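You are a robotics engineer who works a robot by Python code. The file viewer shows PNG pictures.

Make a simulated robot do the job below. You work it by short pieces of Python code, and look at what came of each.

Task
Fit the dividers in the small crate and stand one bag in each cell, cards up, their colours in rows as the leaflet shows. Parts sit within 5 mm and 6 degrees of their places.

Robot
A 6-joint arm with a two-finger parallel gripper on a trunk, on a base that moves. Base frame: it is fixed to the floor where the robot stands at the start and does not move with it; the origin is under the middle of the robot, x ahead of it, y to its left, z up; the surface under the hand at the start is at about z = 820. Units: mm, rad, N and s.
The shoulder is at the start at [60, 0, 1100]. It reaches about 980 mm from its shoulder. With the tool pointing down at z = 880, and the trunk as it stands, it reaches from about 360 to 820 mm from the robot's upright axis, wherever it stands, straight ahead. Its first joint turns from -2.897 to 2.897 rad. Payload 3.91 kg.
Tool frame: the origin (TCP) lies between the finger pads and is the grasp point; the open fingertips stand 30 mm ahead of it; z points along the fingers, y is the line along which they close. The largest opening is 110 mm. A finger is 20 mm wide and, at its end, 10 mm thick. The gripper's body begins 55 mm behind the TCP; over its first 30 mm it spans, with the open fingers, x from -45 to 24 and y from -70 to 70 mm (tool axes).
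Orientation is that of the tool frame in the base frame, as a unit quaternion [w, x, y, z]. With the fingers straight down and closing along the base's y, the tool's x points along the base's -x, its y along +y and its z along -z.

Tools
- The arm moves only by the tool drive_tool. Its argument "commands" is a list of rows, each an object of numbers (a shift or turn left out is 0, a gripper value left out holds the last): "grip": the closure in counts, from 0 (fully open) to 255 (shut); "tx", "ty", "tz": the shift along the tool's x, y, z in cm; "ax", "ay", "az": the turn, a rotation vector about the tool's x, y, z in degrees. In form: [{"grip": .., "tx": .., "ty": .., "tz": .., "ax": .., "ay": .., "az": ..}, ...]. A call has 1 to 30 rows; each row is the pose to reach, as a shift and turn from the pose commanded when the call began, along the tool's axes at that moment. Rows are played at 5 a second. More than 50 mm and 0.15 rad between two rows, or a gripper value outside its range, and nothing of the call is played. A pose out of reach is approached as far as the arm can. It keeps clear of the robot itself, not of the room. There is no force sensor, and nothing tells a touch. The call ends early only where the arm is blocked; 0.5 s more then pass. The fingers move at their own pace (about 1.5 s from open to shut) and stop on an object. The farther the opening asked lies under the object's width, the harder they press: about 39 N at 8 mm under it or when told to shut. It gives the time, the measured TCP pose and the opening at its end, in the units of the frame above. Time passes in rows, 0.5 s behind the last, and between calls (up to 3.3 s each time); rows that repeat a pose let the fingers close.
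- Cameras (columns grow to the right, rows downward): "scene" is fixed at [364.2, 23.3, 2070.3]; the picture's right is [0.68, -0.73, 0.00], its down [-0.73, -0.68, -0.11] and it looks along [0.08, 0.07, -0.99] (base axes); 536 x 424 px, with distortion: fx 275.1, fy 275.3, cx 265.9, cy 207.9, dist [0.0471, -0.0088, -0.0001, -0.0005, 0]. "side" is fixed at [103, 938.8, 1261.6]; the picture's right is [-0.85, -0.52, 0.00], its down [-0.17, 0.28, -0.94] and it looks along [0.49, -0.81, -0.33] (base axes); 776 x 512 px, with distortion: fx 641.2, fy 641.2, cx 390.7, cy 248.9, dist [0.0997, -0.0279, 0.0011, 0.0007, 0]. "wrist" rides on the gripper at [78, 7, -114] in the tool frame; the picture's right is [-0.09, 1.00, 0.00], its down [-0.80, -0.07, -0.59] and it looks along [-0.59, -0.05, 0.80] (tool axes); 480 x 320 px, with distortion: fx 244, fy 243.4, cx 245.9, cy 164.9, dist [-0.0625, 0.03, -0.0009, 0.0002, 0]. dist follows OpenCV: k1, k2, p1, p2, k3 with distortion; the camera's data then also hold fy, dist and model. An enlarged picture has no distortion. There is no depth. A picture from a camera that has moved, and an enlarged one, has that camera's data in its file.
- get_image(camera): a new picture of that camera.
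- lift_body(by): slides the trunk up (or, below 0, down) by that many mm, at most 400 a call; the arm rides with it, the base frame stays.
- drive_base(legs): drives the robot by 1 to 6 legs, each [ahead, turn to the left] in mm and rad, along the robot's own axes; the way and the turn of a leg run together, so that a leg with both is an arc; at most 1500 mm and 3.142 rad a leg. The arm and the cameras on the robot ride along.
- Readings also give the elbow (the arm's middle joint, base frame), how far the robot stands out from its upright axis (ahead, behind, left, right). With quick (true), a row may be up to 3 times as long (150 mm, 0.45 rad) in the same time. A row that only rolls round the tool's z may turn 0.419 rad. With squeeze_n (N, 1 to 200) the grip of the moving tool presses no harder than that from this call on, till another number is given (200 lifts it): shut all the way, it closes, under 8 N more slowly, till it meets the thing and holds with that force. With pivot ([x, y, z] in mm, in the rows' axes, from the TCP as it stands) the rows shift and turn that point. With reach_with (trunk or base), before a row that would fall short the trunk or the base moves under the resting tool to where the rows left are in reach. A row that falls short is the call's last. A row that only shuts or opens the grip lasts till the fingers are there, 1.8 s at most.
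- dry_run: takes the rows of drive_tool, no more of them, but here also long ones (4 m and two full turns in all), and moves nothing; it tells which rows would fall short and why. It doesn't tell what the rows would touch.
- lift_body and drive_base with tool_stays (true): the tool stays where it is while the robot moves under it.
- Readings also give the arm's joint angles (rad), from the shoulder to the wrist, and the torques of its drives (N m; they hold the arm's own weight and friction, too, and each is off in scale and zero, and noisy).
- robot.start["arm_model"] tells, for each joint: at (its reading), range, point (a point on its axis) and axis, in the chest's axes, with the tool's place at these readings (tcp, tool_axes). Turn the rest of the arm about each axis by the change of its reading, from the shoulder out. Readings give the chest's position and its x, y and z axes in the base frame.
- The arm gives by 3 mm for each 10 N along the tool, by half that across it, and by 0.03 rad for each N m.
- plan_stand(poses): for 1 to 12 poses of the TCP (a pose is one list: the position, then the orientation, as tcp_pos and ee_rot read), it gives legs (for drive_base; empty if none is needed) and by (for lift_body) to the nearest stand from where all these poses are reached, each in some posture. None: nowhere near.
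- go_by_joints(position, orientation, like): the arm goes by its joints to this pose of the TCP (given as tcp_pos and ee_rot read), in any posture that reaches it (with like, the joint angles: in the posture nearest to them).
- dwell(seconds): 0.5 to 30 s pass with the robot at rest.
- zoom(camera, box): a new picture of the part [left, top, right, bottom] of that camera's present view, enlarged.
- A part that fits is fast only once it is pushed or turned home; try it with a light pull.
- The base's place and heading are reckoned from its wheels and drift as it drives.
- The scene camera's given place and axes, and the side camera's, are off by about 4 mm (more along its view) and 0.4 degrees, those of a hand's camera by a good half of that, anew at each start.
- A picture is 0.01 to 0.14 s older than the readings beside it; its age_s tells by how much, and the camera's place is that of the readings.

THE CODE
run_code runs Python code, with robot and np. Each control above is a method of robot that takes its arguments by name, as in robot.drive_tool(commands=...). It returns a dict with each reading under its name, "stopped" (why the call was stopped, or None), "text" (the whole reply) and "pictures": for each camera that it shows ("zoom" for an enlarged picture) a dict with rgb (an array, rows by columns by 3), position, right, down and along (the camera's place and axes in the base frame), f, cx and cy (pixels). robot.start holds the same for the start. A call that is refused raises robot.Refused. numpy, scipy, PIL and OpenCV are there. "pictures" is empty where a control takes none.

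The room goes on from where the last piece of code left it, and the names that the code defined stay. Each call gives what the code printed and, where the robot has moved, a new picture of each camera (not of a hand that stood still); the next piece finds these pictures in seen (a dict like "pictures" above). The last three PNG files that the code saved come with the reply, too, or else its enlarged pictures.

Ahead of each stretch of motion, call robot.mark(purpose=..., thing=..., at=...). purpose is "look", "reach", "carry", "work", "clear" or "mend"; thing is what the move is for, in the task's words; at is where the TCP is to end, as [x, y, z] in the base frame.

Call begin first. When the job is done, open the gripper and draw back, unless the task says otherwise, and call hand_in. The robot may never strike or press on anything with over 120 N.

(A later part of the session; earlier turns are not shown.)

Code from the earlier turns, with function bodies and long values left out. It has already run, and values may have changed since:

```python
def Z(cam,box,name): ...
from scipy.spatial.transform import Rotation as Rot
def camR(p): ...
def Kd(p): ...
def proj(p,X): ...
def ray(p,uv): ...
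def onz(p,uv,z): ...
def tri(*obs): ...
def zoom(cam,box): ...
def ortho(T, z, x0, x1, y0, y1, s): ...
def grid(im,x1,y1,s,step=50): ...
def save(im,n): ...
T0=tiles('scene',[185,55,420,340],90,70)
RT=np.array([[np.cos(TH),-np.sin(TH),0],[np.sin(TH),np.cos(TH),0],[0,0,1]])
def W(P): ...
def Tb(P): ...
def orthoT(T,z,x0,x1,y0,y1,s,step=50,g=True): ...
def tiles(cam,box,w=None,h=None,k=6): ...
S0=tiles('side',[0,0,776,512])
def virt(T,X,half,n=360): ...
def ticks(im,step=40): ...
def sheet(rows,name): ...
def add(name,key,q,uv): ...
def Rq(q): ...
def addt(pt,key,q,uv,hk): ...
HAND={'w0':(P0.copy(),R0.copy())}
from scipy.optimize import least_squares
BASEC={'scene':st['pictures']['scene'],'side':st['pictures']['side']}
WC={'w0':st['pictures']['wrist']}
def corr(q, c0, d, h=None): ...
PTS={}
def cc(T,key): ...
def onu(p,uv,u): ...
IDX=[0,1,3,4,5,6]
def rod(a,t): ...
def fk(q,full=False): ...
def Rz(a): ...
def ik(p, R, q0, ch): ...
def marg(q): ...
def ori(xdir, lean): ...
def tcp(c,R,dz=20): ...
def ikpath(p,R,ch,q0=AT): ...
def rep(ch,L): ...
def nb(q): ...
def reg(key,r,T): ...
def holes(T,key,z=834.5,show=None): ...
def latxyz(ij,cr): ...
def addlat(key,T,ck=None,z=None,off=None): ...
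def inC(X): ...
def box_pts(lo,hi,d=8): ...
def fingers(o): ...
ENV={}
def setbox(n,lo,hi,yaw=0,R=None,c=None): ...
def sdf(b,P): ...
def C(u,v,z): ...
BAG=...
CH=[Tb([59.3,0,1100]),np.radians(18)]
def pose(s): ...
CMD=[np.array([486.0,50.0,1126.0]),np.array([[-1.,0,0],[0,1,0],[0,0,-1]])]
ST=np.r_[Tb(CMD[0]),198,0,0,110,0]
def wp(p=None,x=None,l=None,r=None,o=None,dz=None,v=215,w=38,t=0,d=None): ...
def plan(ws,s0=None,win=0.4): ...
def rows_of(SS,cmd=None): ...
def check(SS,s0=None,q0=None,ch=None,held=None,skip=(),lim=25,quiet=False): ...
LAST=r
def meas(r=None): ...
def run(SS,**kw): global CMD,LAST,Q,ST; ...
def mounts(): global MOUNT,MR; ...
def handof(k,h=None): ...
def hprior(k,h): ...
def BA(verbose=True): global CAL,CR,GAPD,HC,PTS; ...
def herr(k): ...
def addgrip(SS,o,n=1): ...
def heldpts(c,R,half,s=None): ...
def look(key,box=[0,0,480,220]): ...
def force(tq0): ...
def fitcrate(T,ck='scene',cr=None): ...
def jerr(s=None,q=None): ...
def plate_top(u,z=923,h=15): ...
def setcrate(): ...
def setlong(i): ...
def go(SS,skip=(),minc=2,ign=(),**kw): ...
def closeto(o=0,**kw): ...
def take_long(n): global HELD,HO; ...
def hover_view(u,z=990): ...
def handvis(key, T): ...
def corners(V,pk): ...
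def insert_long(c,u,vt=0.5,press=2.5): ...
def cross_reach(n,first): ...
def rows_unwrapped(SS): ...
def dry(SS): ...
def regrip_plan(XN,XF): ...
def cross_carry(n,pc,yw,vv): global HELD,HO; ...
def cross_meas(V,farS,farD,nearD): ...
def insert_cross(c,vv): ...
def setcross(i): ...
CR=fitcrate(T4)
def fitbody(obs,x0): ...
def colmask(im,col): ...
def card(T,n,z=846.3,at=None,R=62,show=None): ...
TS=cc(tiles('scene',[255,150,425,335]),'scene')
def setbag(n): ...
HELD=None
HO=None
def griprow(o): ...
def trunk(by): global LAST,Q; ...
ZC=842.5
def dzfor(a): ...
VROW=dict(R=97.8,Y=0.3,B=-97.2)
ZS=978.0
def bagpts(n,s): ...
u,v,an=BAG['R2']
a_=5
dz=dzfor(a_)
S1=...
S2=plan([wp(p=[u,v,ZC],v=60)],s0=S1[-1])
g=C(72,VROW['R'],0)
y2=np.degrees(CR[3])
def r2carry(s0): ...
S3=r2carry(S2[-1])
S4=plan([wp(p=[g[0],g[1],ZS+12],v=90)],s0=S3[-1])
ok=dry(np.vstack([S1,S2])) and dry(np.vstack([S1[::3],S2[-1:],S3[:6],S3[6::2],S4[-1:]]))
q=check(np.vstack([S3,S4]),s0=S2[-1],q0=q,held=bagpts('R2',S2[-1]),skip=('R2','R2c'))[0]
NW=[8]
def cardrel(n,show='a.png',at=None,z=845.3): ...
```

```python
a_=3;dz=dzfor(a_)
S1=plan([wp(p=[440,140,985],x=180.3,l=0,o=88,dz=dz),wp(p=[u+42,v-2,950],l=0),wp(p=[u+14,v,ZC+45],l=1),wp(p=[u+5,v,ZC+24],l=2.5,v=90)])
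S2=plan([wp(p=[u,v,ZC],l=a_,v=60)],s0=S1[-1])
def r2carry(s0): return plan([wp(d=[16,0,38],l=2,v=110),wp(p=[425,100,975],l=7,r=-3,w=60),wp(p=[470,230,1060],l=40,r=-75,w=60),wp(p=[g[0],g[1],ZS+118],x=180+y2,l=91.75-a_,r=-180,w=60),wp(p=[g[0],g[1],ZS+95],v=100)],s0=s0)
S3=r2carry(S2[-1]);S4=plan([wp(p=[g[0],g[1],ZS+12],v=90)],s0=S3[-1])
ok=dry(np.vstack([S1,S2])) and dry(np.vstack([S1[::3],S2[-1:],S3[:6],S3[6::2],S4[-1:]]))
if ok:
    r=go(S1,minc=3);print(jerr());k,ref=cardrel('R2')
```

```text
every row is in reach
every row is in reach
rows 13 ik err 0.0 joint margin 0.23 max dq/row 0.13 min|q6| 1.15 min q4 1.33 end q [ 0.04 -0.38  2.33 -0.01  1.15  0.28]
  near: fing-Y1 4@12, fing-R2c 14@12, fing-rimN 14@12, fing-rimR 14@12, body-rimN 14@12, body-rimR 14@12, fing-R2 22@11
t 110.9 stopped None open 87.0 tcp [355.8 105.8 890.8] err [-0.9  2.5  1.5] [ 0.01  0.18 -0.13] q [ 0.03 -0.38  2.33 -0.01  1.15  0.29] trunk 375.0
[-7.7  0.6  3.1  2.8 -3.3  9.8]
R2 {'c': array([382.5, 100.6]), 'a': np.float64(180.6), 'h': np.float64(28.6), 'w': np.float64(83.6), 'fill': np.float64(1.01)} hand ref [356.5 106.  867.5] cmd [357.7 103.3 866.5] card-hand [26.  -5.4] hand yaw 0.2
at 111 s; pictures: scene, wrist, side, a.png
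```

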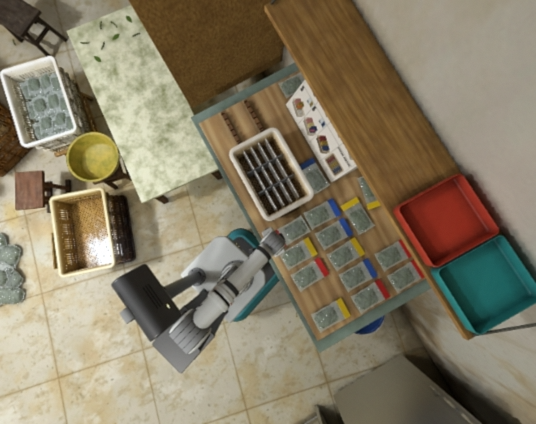

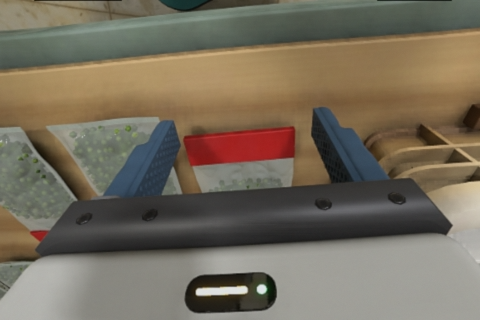

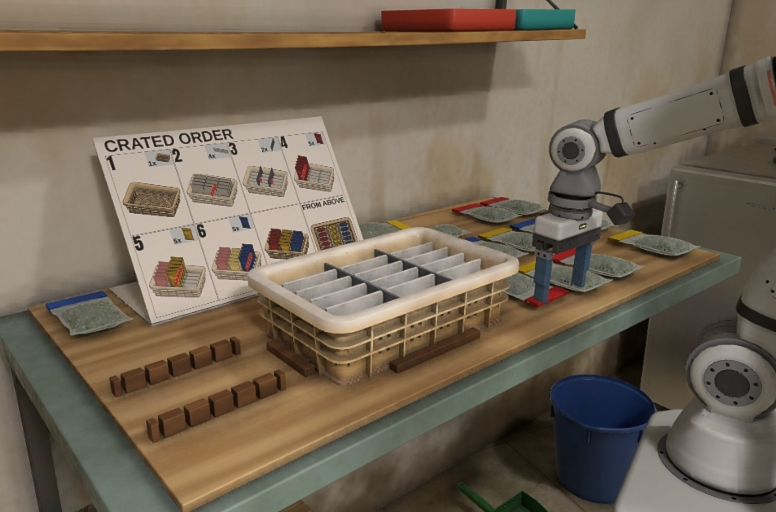

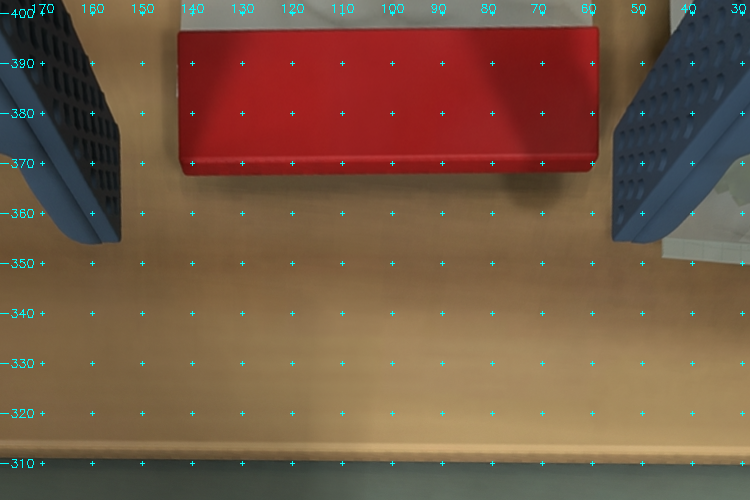

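```python
def sync(d):
    global CMD
    ST[:3]+=d;p,R=pose(ST);CMD=[W(p),RT@R]
sync(np.array([-0.2,2.35,0.3]))
def survey(name='a.png'):
    global CR,TS
    T=tiles('scene',[195,65,425,335]);TS=cc(T,'scene');save(orthoT(TS,845.3,290,880,-370,780,1.2),name)
    try: fitcrate(T)
    except Exception as ex: print('no lattice')
    for n in BAG:
        k=card(TS,n,z=845.3)
        if k: print(n,(k['c']-BAG[n][:2]).round(1),round(k['a']-BAG[n][2],1),'w',k['w'],'h',k['h'],end=' | ')
survey()
```

```text
crate [485.89 357.57] yaw -0.73 n 79 rms 0.1
R1 [0.  0.1] 0.1 w 84.2 h 25.8 | R2 [38.5 28.7] 8.9 w 22.0 h 10.3 | R3 [0.  0.1] 0.0 w 84.3 h 25.8 | R4 [-4.7  0. ] 0.0 w 84.3 h 15.9 | R5 [-4.6 -0.1] 0.0 w 84.8 h 15.8 | Y1 [0.1 0.1] -0.2 w 84.3 h 24.7 | Y2 [ 0.1 -0.2] 0.2 w 84.2 h 24.9 | Y3 [ 0.1 -0.2] 0.0 w 83.6 h 24.8 | Y4 [0.1 0.1] 0.1 w 85.5 h 25.5 | Y5 [-11.8   0.9] -3.7 w 56.4 h 25.8 | B1 [-0.1  0.1] 0.1 w 83.0 h 25.9 | B2 [0.1 0.1] 0.0 w 83.0 h 25.8 | B3 [0.1 0. ] -0.1 w 83.6 h 25.4 | B4 [ 6.8 -0.1] 1.7 w 71.1 h 24.4 |
at 111 s; pictures: a.png
```

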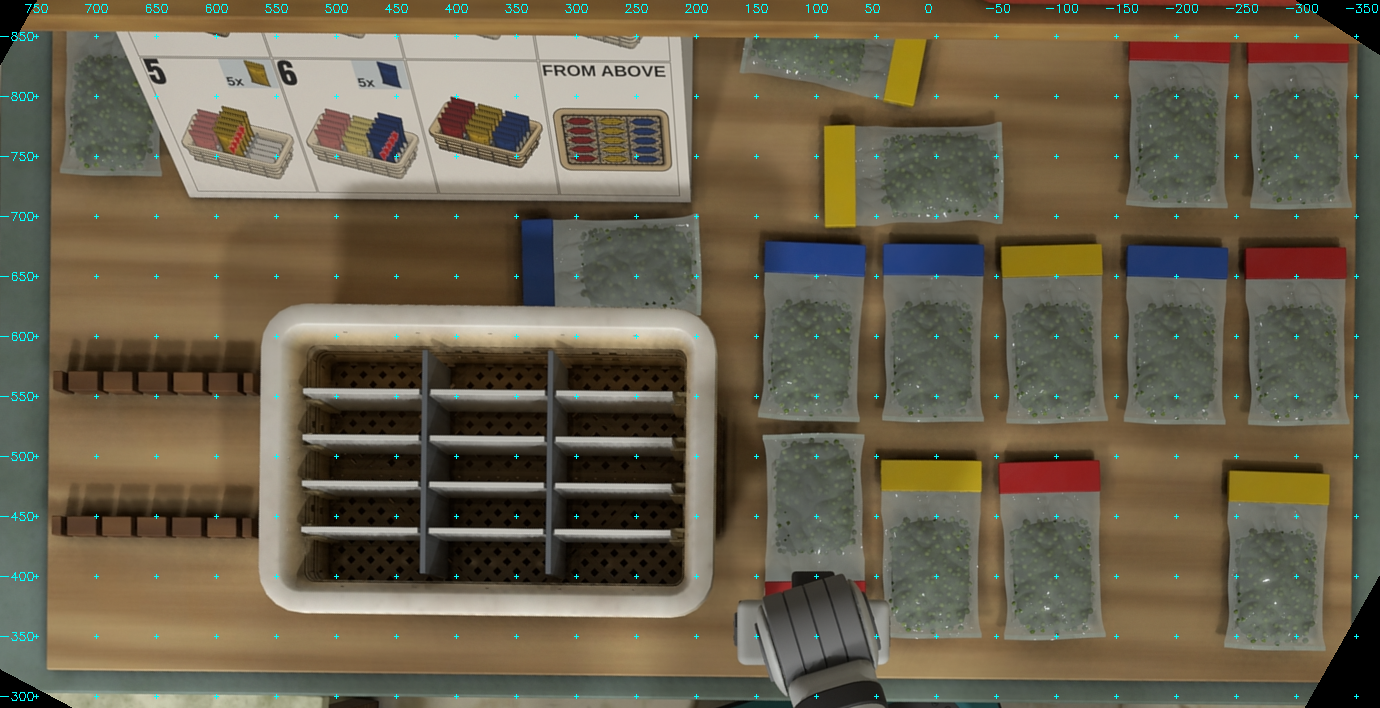

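```python
BAG['R2']=(384.1,100.6,180.6);setbag('R2');u,v,an=BAG['R2'];a_=10;dz=dzfor(a_)
S2=plan([wp(p=[u-3,v+1.2,ZC+19],l=a_,x=180.5,dz=dz,o=91,v=70,w=25),wp(p=[u,v+1.2,ZC],v=45)])
def r2carry(s0): return plan([wp(d=[6,0,42],v=110),wp(p=[430,100,975],l=13,r=-3,w=60),wp(p=[470,230,1060],l=42,r=-75,w=60),wp(p=[g[0],g[1],ZS+118],x=180+y2,l=91.75-a_,r=-180,w=60),wp(p=[g[0],g[1],ZS+95],v=100)],s0=s0)
S3=r2carry(S2[-1]);S4=plan([wp(p=[g[0],g[1],ZS+3],v=90)],s0=S3[-1])
ok=dry(np.vstack([S2,S3[:8],S3[8::2],S4[-1:]]))
q=check(S2)[0][-1]
q=check(np.vstack([S3,S4]),s0=S2[-1],q0=q,held=bagpts('R2',S2[-1]),skip=('R2','R2c'))[0]
if ok:
    r=go(S2,minc=0);print(jerr())
    save(zoom('wrist',[130,60,380,226])['rgb'],'a.png')
```

```text
every row is in reach
rows 6 ik err 0.0 joint margin 0.17 max dq/row 0.06 min|q6| 0.95 min q4 2.33 end q [ 0.04 -0.37  2.4  -0.06  0.95  0.29]
  near: fing-Y1 0@5, fing-R2c 2@3, fing-board 3@5, body-rimR 8@5, body-rimN 9@3, fing-rimN 12@0, fing-rimR 12@0, fing-table 14@5
rows 32 ik err 0.0 joint margin 0.18 max dq/row 0.12 min|q6| 0.96 min q4 1.70 end q [-0.78  0.27  1.88 -1.71  1.1  -0.99]
  near: fing-Y1 0@0, held-board 2@0, held-D3 3@31, held-X1 4@31, fing-board 5@0, body-rimR 8@0, held-rimF 9@31, body-rimN 9@0, held-rimL 11@26, held-B1 12@1, held-Y1 13@1, held-table 13@0, held-Y1c 13@1, fing-rimN 13@1, fing-rimR 13@1, body-rimL 15@31, fing-table 16@0, held-B2 19@1, body-X1 25@31, arm-rimN 26@31
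rows 6 ik err 0.0 joint margin 0.17 max dq/row 0.06 min|q6| 0.95 min q4 2.33 end q [ 0.04 -0.37  2.4  -0.06  0.95  0.29]
  near: fing-Y1 0@5, fing-R2c 2@3, fing-board 3@5, body-rimR 8@5, body-rimN 9@3, fing-rimN 12@0, fing-rimR 12@0, fing-table 14@5
t 112.6 stopped None open 90.6 tcp [380.6 100.6 864.5] err [ 0.7 -1.1 -1.6] [0.1  0.15 0.3 ] q [ 0.05 -0.36  2.4  -0.05  0.94  0.28] trunk 375.0
[  8.    4.1   6.5   1.9 -10.2 -12.3]
at 113 s; pictures: scene, wrist, side, a.png
```

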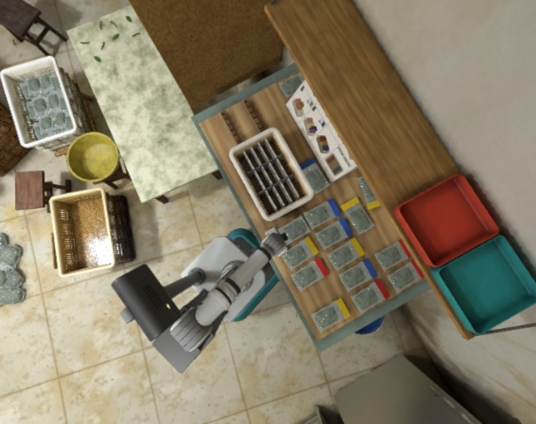

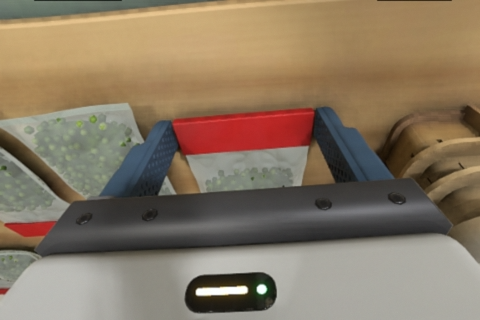

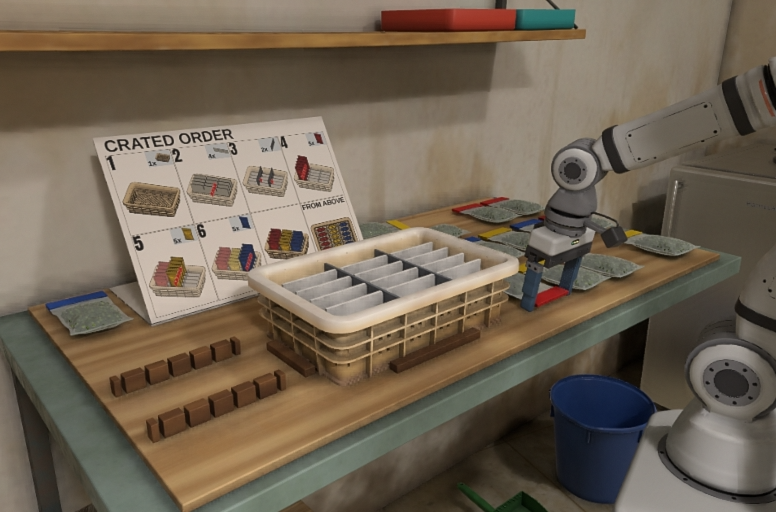

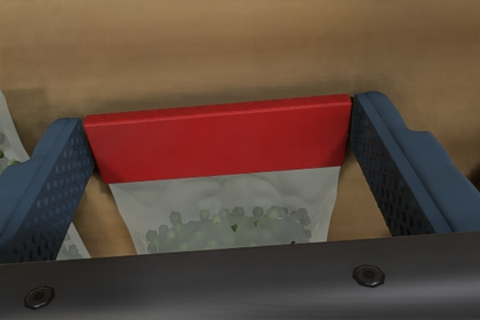

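```python
def grab(n):
    global HELD,HO
    r=closeto(0);assert 78<r['opening']<87,r['opening']
    HELD=bagpts(n,ST);HO=r['opening'];del ENV[n],ENV[n+'c']
grab('R2')
SS=r2carry(ST)
robot.mark(purpose='carry',thing='red bag',at=W(pose(S4[-1])[0]).tolist())
r=go(SS,ign=[('fing','Y1'),('held','board')],quick=True);print(jerr())
def bagview(i,row,z,name='a.png'):
    X=C(-72+36*i,VROW[row],z-62)
    S_=cc(tiles('side',[270,130,520,320]),'side');T_=cc(tiles('scene',[230,105,330,215]),'scene')
    qa=virt(S_,W(X),90,720);qb=virt(T_,W(X+[0,0,30]),90,720);sheet([[qa,qb]],name);return qa,qb
qa,qb=bagview(4,'R',ST[2])
```

```text
t 113.7 stopped None open 83.5 tcp [380.6 100.6 864.4] err [ 0.7 -1.1 -1.7] [-0.08  0.01 -0.05] q [ 0.05 -0.37  2.4  -0.06  0.94  0.29] trunk 375.0
rows 24 ik err 0.0 joint margin 0.18 max dq/row 0.12 min|q6| 0.96 min q4 1.70 end q [-0.78  0.19  1.73 -1.59  1.08 -1.25]
  near: held-board 2@0, fing-Y1 4@0, fing-board 5@0, body-rimR 8@0, body-rimN 9@0, held-rimL 12@23, held-B1 12@1, held-Y1 13@1, held-table 13@0, held-Y1c 13@1, held-X1 16@23, fing-table 16@0, fing-rimN 17@1, fing-rimR 17@1, held-B2 19@1, held-D3 21@23, held-rimF 22@23
t 119.0 stopped None open 83.5 tcp [ 534.8  453.8 1073.6] err [-0.7 -1.  -2.8] [0.09 0.23 0.09] q [-0.78  0.19  1.74 -1.59  1.08 -1.25] trunk 375.0
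[-0.8 -4.5 12.9 -0.8 -4.   8.9]
at 119 s; pictures: scene, wrist, side, a.png
```

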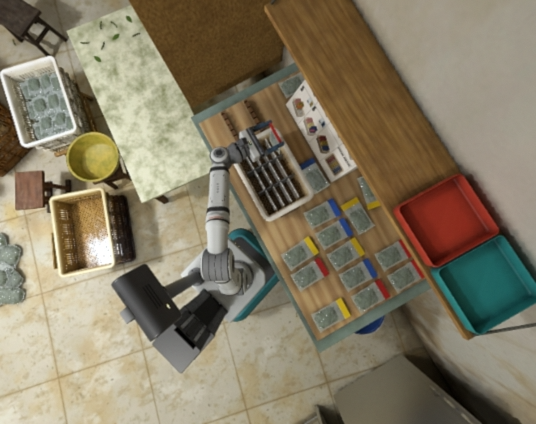

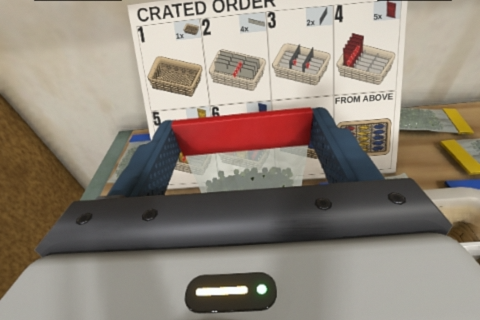

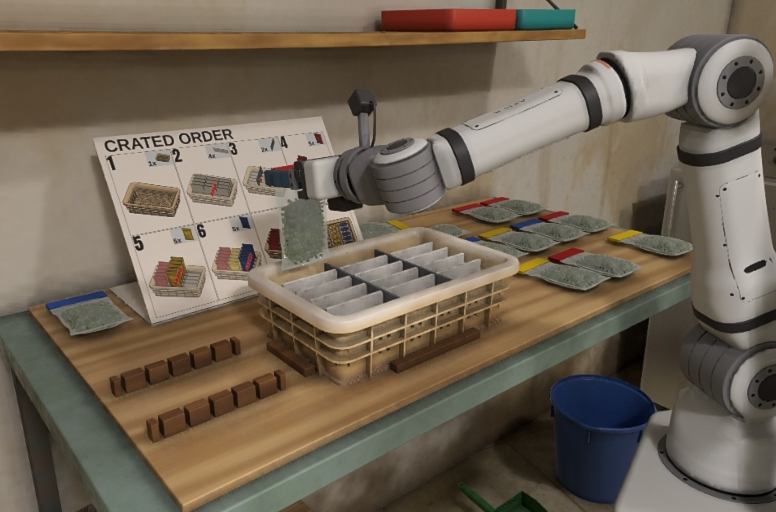

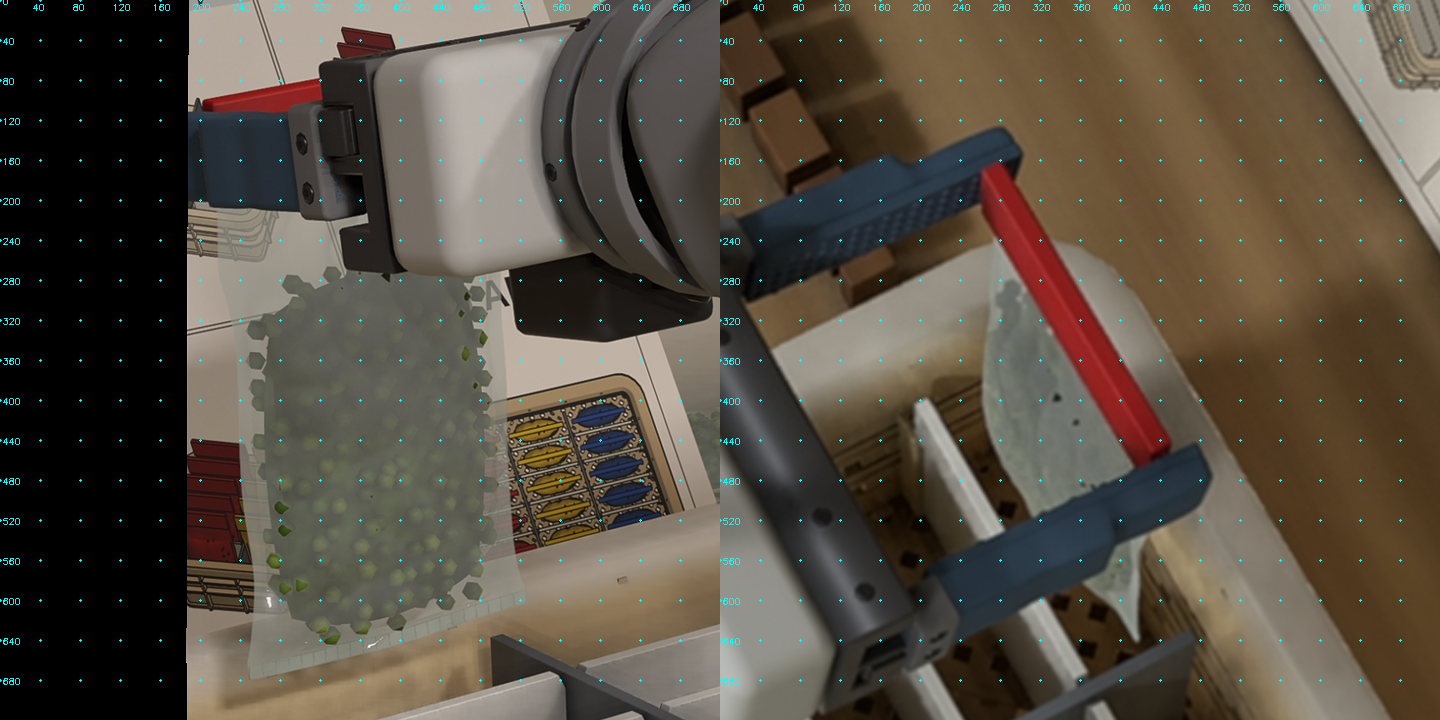

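```python
for n,a1,b1 in(('botR',(526,601),(418,642)),('cardTL',(205,101),(272,166))):
    X,e=tri((qa,a1),(qb,b1));print(n,inC(X).round(1),e)
pb,Rb=fitbody([(qa,(0,-42.5,-135),(526,601)),(qb,(0,-42.5,-135),(418,642)),(qa,(0,42.5,-135),(250,680)),(qa,(0,42,12.5),(205,101)),(qb,(0,42,12.5),(272,166)),(qb,(0,-42,12.5),(441,448))],np.r_[ST[:3],0,0,0])
print('card centre',inC(W(pb)).round(1),'bottom',inC(W(pb+Rb@[0,0,-135])).round(1),Rot.from_matrix(Rz(-CR[3])@Rb).as_euler('ZYX',degrees=True),'cmd',inC(W(ST[:3])).round(1))
```

```text
botR [ 68.9  52.3 937.3] [0.1, 0.1]
cardTL [  68.8  138.9 1083.5] [0.4, 0.4]
res [0.3 0.1 0.4 0.5 0.4 0.2]
card centre [  68.7   96.7 1071.7] bottom [ 68.6  94.6 936.7] [ 0.18  0.05 -0.9 ] cmd [  72.    97.8 1073. ]
at 119 s; pictures: none, as the robot has not moved
```

```python
sync(np.array([-0.2,-1.0,-1.3]))
tq0=np.array(LAST['joint torques'])
SS=plan([wp(d=[3.2,1.3,-10],r=-179.1,v=40),wp(d=[0,0,-70],v=85),wp(d=[0,0,-12.5],v=35)])
r=go(SS,ign=[('held','D3'),('held','X1')]);print(force(tq0),ST[2])
qa,qb=bagview(4,'R',ST[2]+30)
```

```text
rows 10 ik err 0.0 joint margin 0.69 max dq/row 0.05 min|q6| 1.08 min q4 1.73 end q [-0.77  0.28  1.88 -1.72  1.1  -0.97]
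  near: held-X1 6@2, held-rimF 6@3, held-D3 6@9, held-rimL 8@3, held-board 12@9, body-rimL 14@9, body-X1 22@9, held-table 23@9, body-D1 23@9, arm-rimN 23@9, arm-rimL 39@9
t 121.4 stopped None open 83.5 tcp [538.  456.1 982.2] err [-0.4  1.  -0.4] [-0.2  -0.08 -0.05] q [-0.77  0.28  1.88 -1.72  1.1  -0.97] trunk 375.0
[ 3.9  1.5 -0. ] 979.2
at 121 s; pictures: scene, wrist, side, a.png
```

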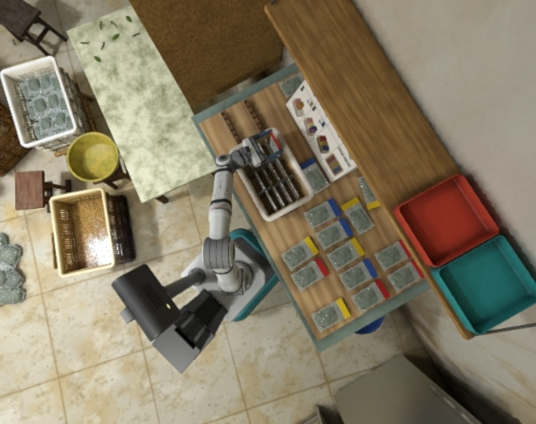

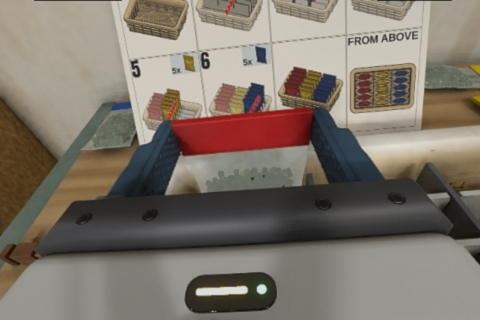

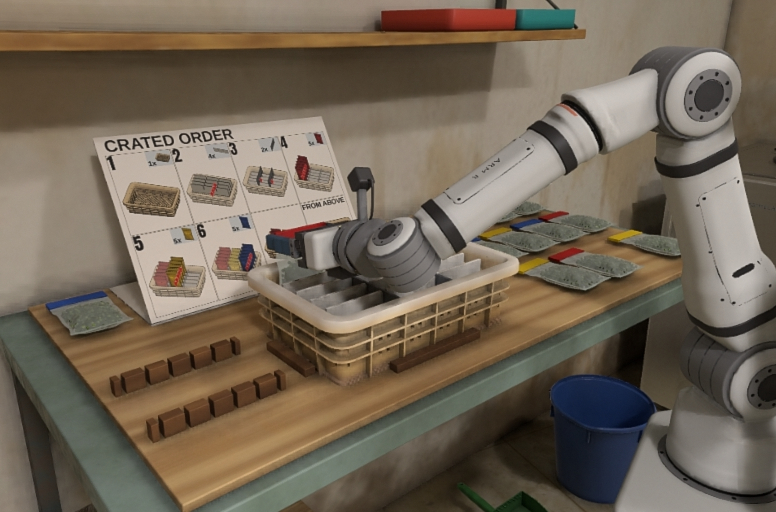

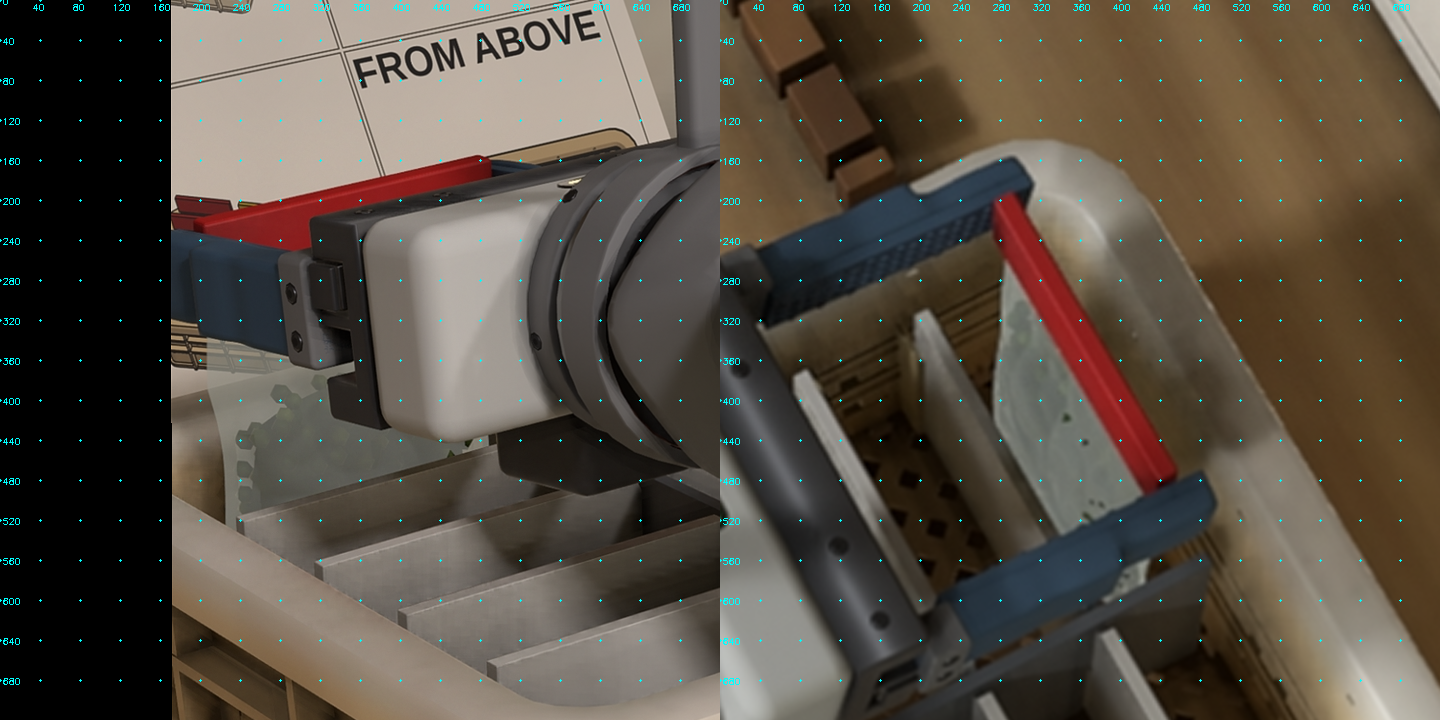

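```python
def setstand(row,i):
    ENV['S%s%d'%(row,i)]=(C(-72+36*i,VROW[row],ZS-25),np.array([3.5,42,37.5]),Rz(CR[3]))
robot.mark(purpose='clear',thing='red bag',at=W(pose(ST)[0]+[0,0,140]).tolist())
r=closeto(95);HELD=None;HO=None;setstand('R',4);del BAG['R2']
r=robot.lift_body(by=140);LAST=r;Q=np.array(r['joint angles']);CH[0][2]=1185-r['trunk travel left (down, up)'][1];sync(np.array([0,0,140.]))
pm,Rm=meas();print(r['time'],CH[0][2],(pm-pose(ST)[0]).round(1),jerr())
qa,qb=bagview(4,'R',ZS+30)
```

```text
t 122.3 stopped None open 94.5 tcp [538.2 456.1 981.8] err [-0.2  1.  -0.8] [-0.11 -0.07  0.02] q [-0.77  0.28  1.88 -1.72  1.1  -0.97] trunk 375.0
124.6 950.0 [ 0.8 -0.2 -0.3] [ 0.9  0.7  1.8 -3.   0.2  1.2]
at 125 s; pictures: scene, wrist, side, a.png
```

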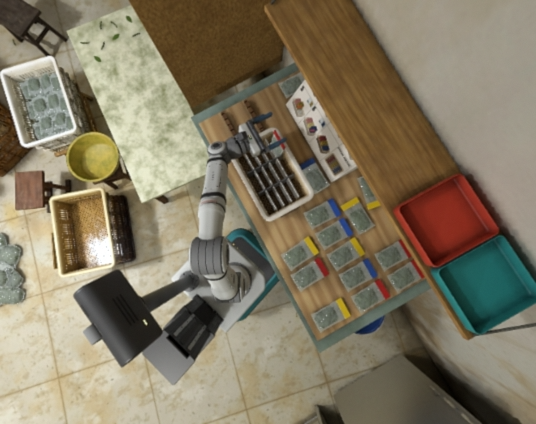

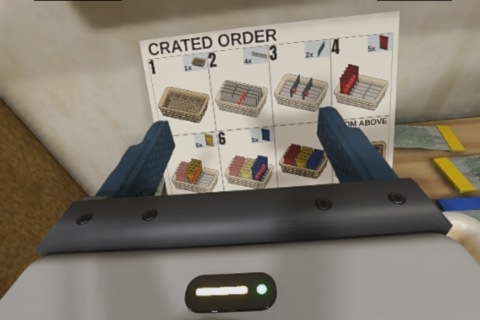

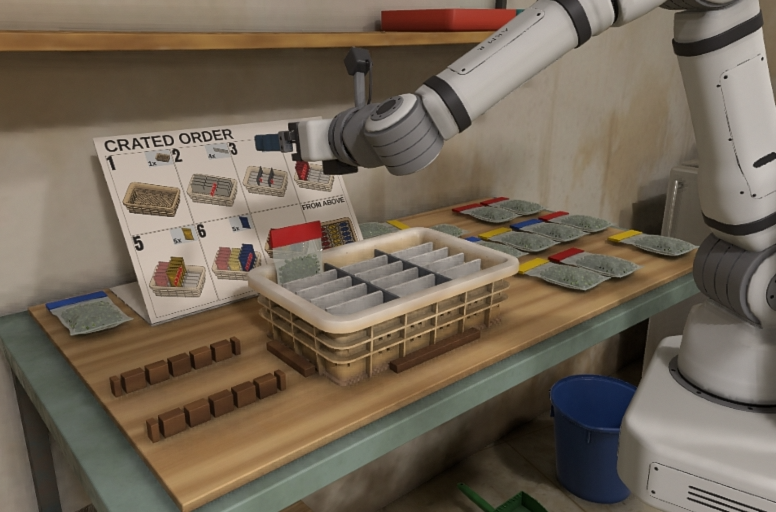

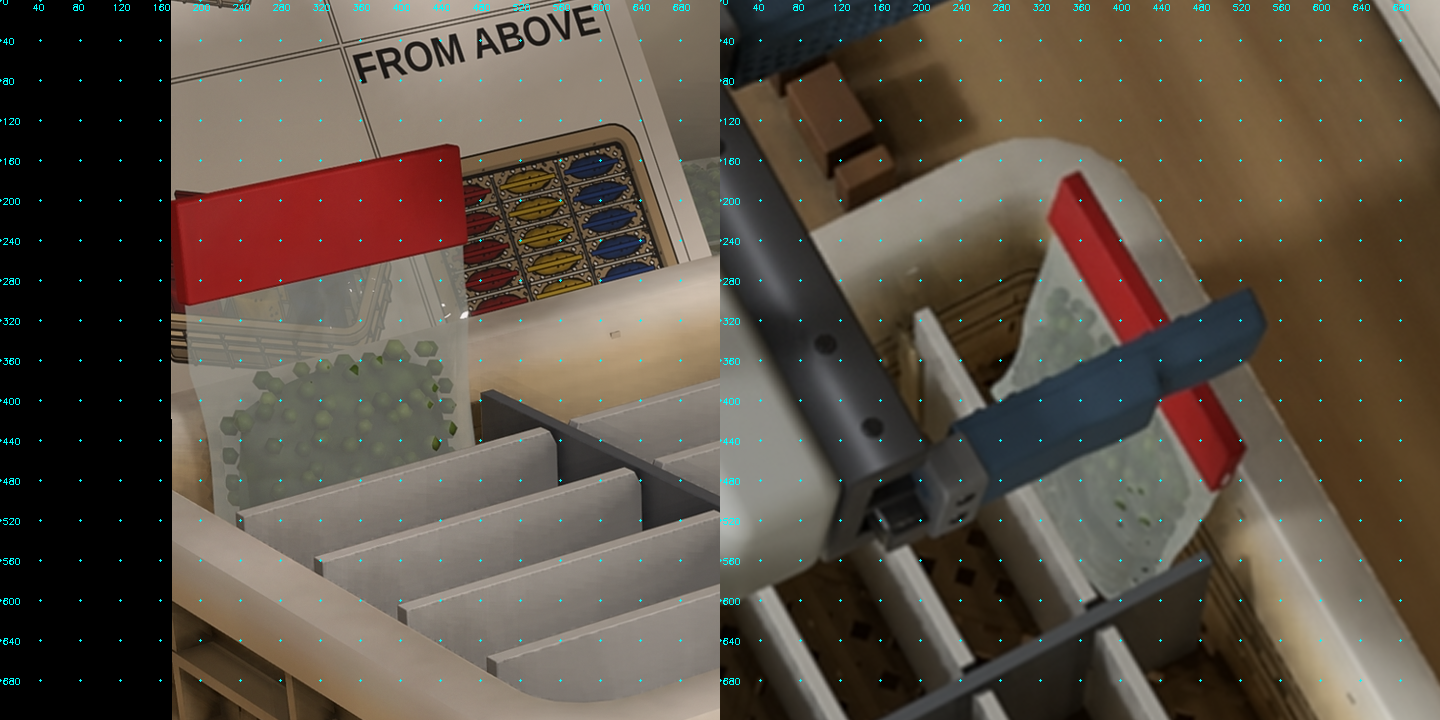

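```python
S_=cc(tiles('side',[250,190,350,290]),'side');qa=virt(S_,W(C(82,98,965)),60,720);sheet([[qa,qb]],'a.png')
```

```text
at 125 s; pictures: a.png
```

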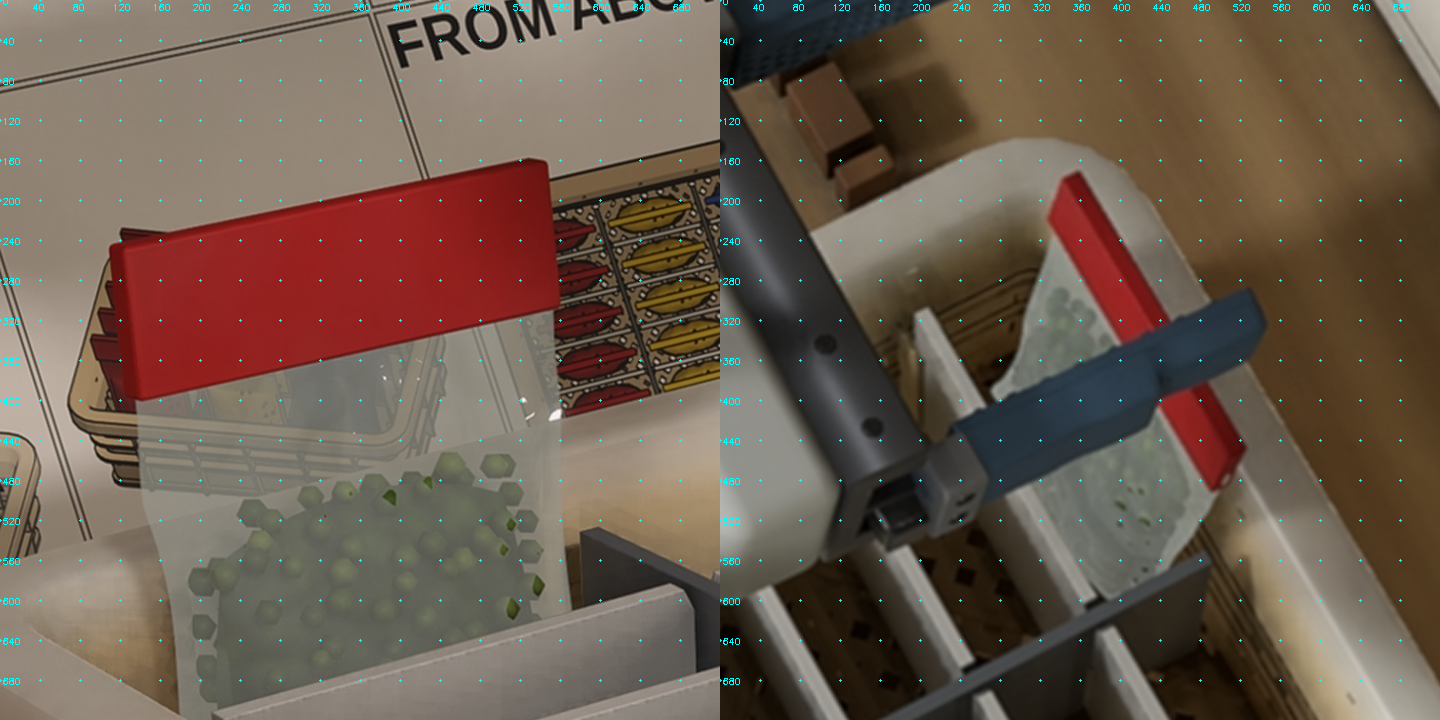

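```python
pb,Rb=fitbody([(qa,(-2.7,42,12.5),(124,248)),(qa,(-2.7,-42,12.5),(547,162)),(qa,(-2.7,42,-12.5),(138,401)),(qa,(-2.7,-42,-12.5),(560,305)),(qb,(2.7,42,12.5),(361,170)),(qb,(2.7,-42,12.5),(527,446)),(qb,(-2.7,42,-12.5),(326,218)),(qb,(-2.7,-42,-12.5),(491,492))],np.r_[C(85,98,978),0,0,0])
print('card centre',inC(W(pb)).round(1),'bottom',inC(W(pb+Rb@[0,0,-135])).round(1),Rot.from_matrix(Rz(-CR[3])@Rb).as_euler('ZYX',degrees=True))
print([ (n,inC(PTS[n]).round(1)) for n in ('m0','m3')])
Sc=cc(S0,'side');Tc=cc(T0,'scene')
q1=virt(Sc,W([575,240,885]),70,900);save(ticks(q1['rgb']),'a.png')
save(orthoT(Tc,843,540,630,190,300,8,10),'b.png')
q2=virt(Sc,W([770,250,905]),55,900);save(q2['rgb'],'c.png')
```

```text
res [0.5 0.1 0.2 0.2 0.7 0.6 0.2 0.2]
card centre [ 90.   96.4 977.2] bottom [ 72.7  99.  843.4] [0.86 7.37 1.24]
[('m0', array([101.1, 113.2, 923.1])), ('m3', array([101.6, -56.5, 923.1]))]
at 125 s; pictures: a.png, b.png, c.png
```

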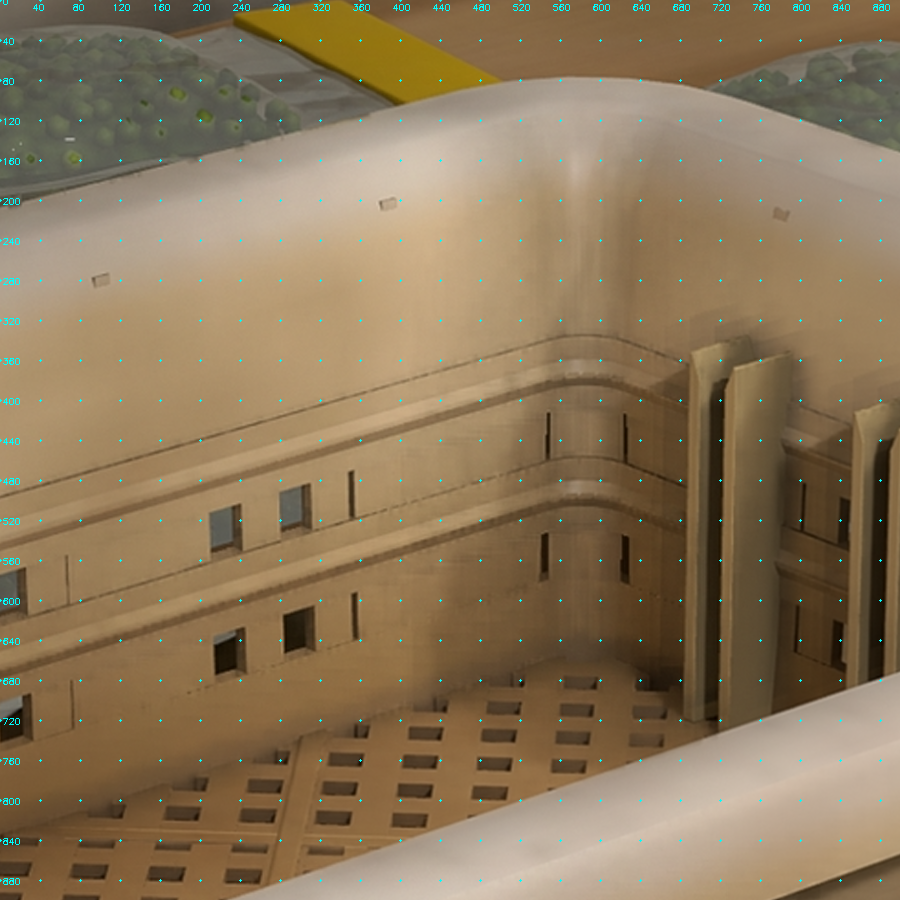

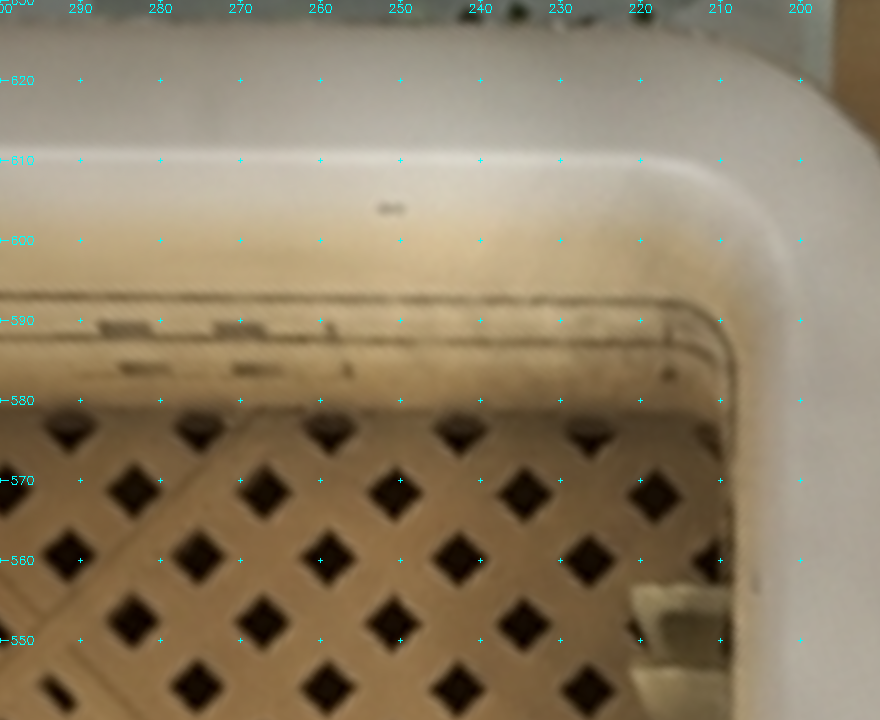

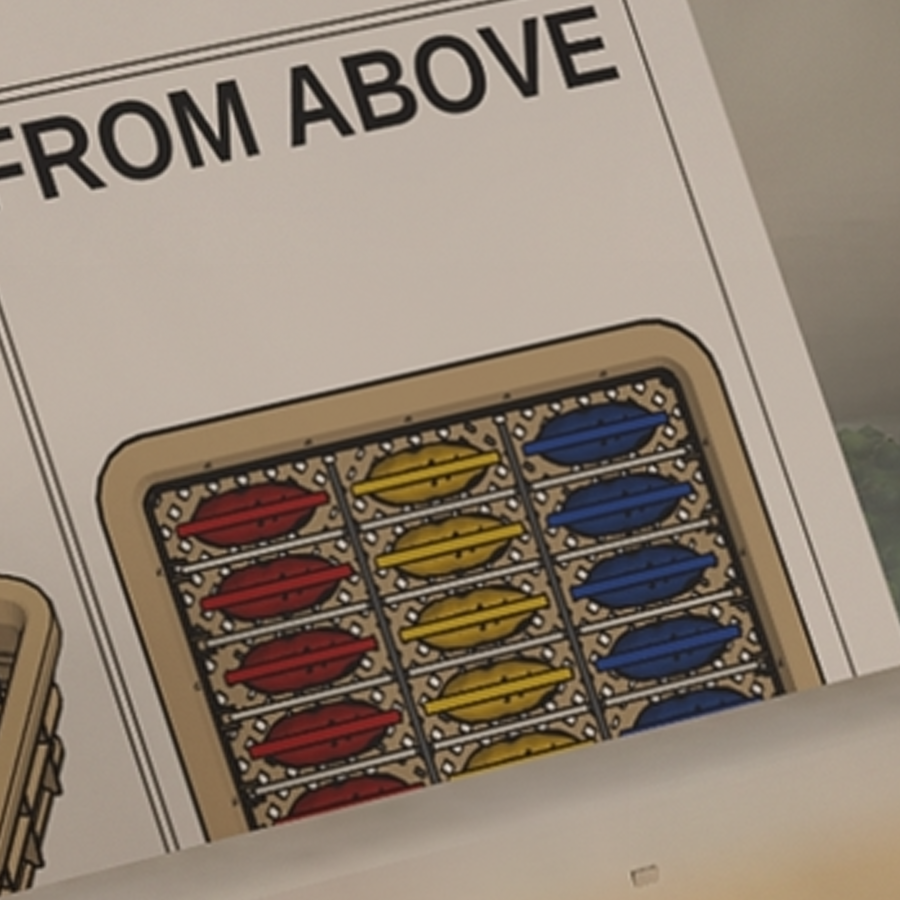

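```python
setcrate();y2=np.degrees(CR[3])
c0=C(90,96.6,977.2)
SS=plan([wp(p=c0+[-14,0,45],l=52,r=-180,dz=20,o=95),wp(p=c0,v=70)])
del ENV['SR4']
assert dry(SS)
robot.mark(purpose='mend',thing='red bag',at=W(pose(SS[-1])[0]).tolist())
r=go(SS);print(jerr())
def stview(u,v,z=975,half=60,name='a.png'):
    X=W(C(u,v,z));ps=proj(cc([BASEC['side']],'side')[0],X)[0];pt=proj(cc([BASEC['scene']],'scene')[0],X)[0]
    S_=cc(tiles('side',[ps[0]-62,ps[1]-62,ps[0]+62,ps[1]+62]),'side');T_=cc([zoom('scene',[pt[0]-44,pt[1]-35,pt[0]+45,pt[1]+35.5])],'scene')
    qa=virt(S_,X,half,720);qb=virt(T_,X,half,720)
    if name: sheet([[qa,qb]],name)
    return qa,qb
qa,qb=stview(88,97)
```

```text
every row is in reach
rows 10 ik err 0.0 joint margin 0.69 max dq/row 0.14 min|q6| 0.77 min q4 1.80 end q [-0.66  0.39  1.82 -1.23  0.77 -1.29]
  near: 
t 127.1 stopped None open 94.5 tcp [560.4 453.8 989.3] err [-0.9  0.5 -0.2] [-0.26 -0.23 -0.13] q [-0.66  0.39  1.82 -1.23  0.78 -1.29] trunk 235.0
[-3.5  0.3 -0.8 -1.7  6.6  1.2]
at 127 s; pictures: scene, wrist, side, a.png
```

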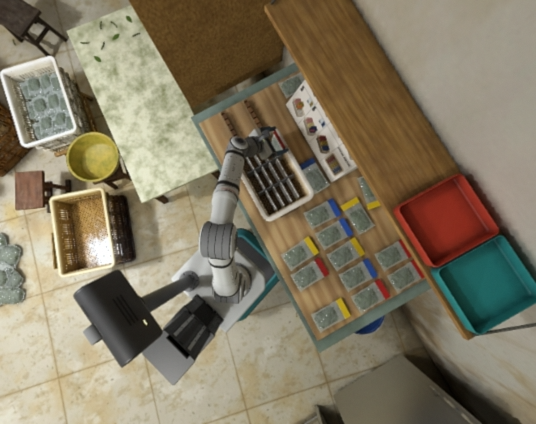

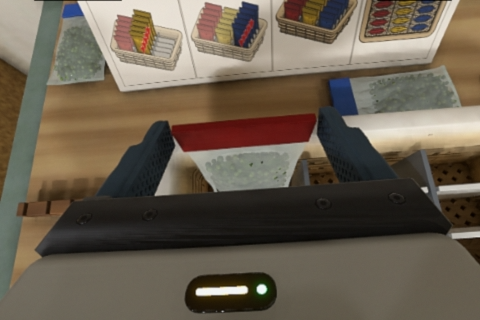

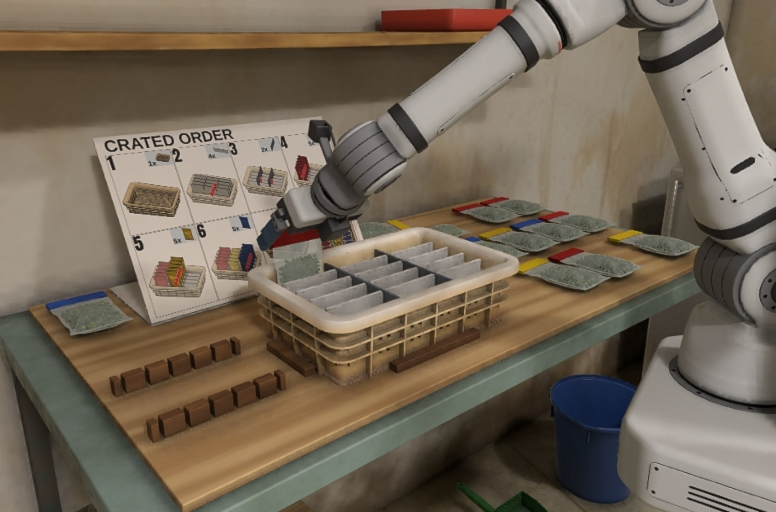

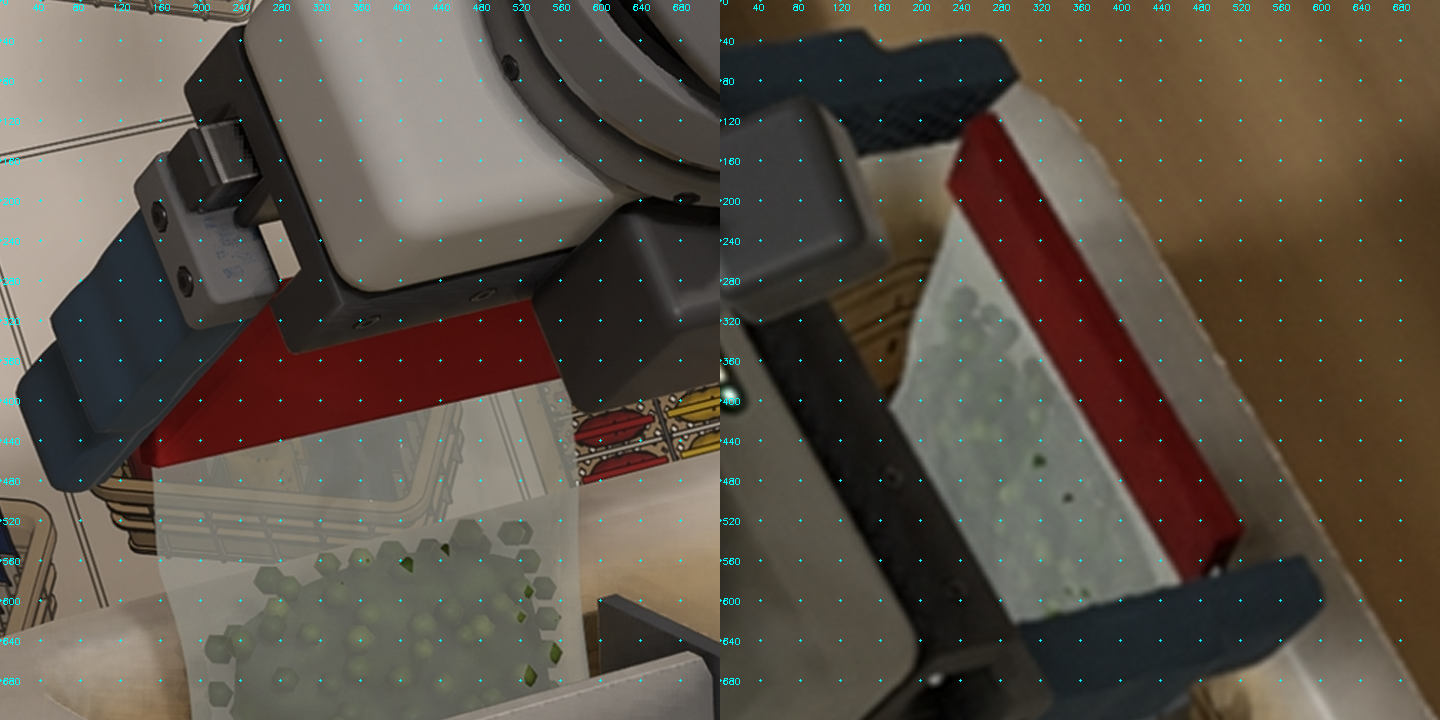

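```python
r=closeto(0);HO=r['opening'];tq0=np.array(LAST['joint torques'])
SS=plan([wp(p=C(80,97,980),l=56.2,v=40,w=12),wp(p=C(66.1,97.6,979.5),l=61.8,v=40,w=12),wp(p=C(66.1,97.6,977.6),t=0.3)])
r=go(SS);print(force(tq0),jerr())
qa,qb=stview(66,97.6,name='b.png')
r=closeto(95);HO=None
qa2,qb2=stview(66,97.6)
```

```text
t 128.1 stopped None open 83.6 tcp [560.8 453.8 989.1] err [-0.5  0.5 -0.4] [-0.08  0.31 -0.13] q [-0.66  0.39  1.81 -1.22  0.77 -1.3 ] trunk 235.0
rows 8 ik err 0.0 joint margin 0.64 max dq/row 0.07 min|q6| 0.78 min q4 1.82 end q [-0.73  0.39  1.93 -1.5   0.88 -0.99]
  near: 
t 129.8 stopped None open 83.6 tcp [534.4 452.5 987.4] err [-1.2 -2.1  0.3] [ 0.   -0.17 -0.08] q [-0.73  0.39  1.93 -1.5   0.88 -0.98] trunk 235.0
[ 0.1 -0.6  2. ] [ 1.8 -1.8  3.8 -7.2 -0.2  5.1]
t 130.6 stopped None open 95.5 tcp [534.5 452.6 987.1] err [-1.1 -2.   0. ] [ 0.   -0.17 -0.08] q [-0.73  0.39  1.93 -1.5   0.88 -0.98] trunk 235.0
at 131 s; pictures: scene, wrist, side, b.png, a.png
```

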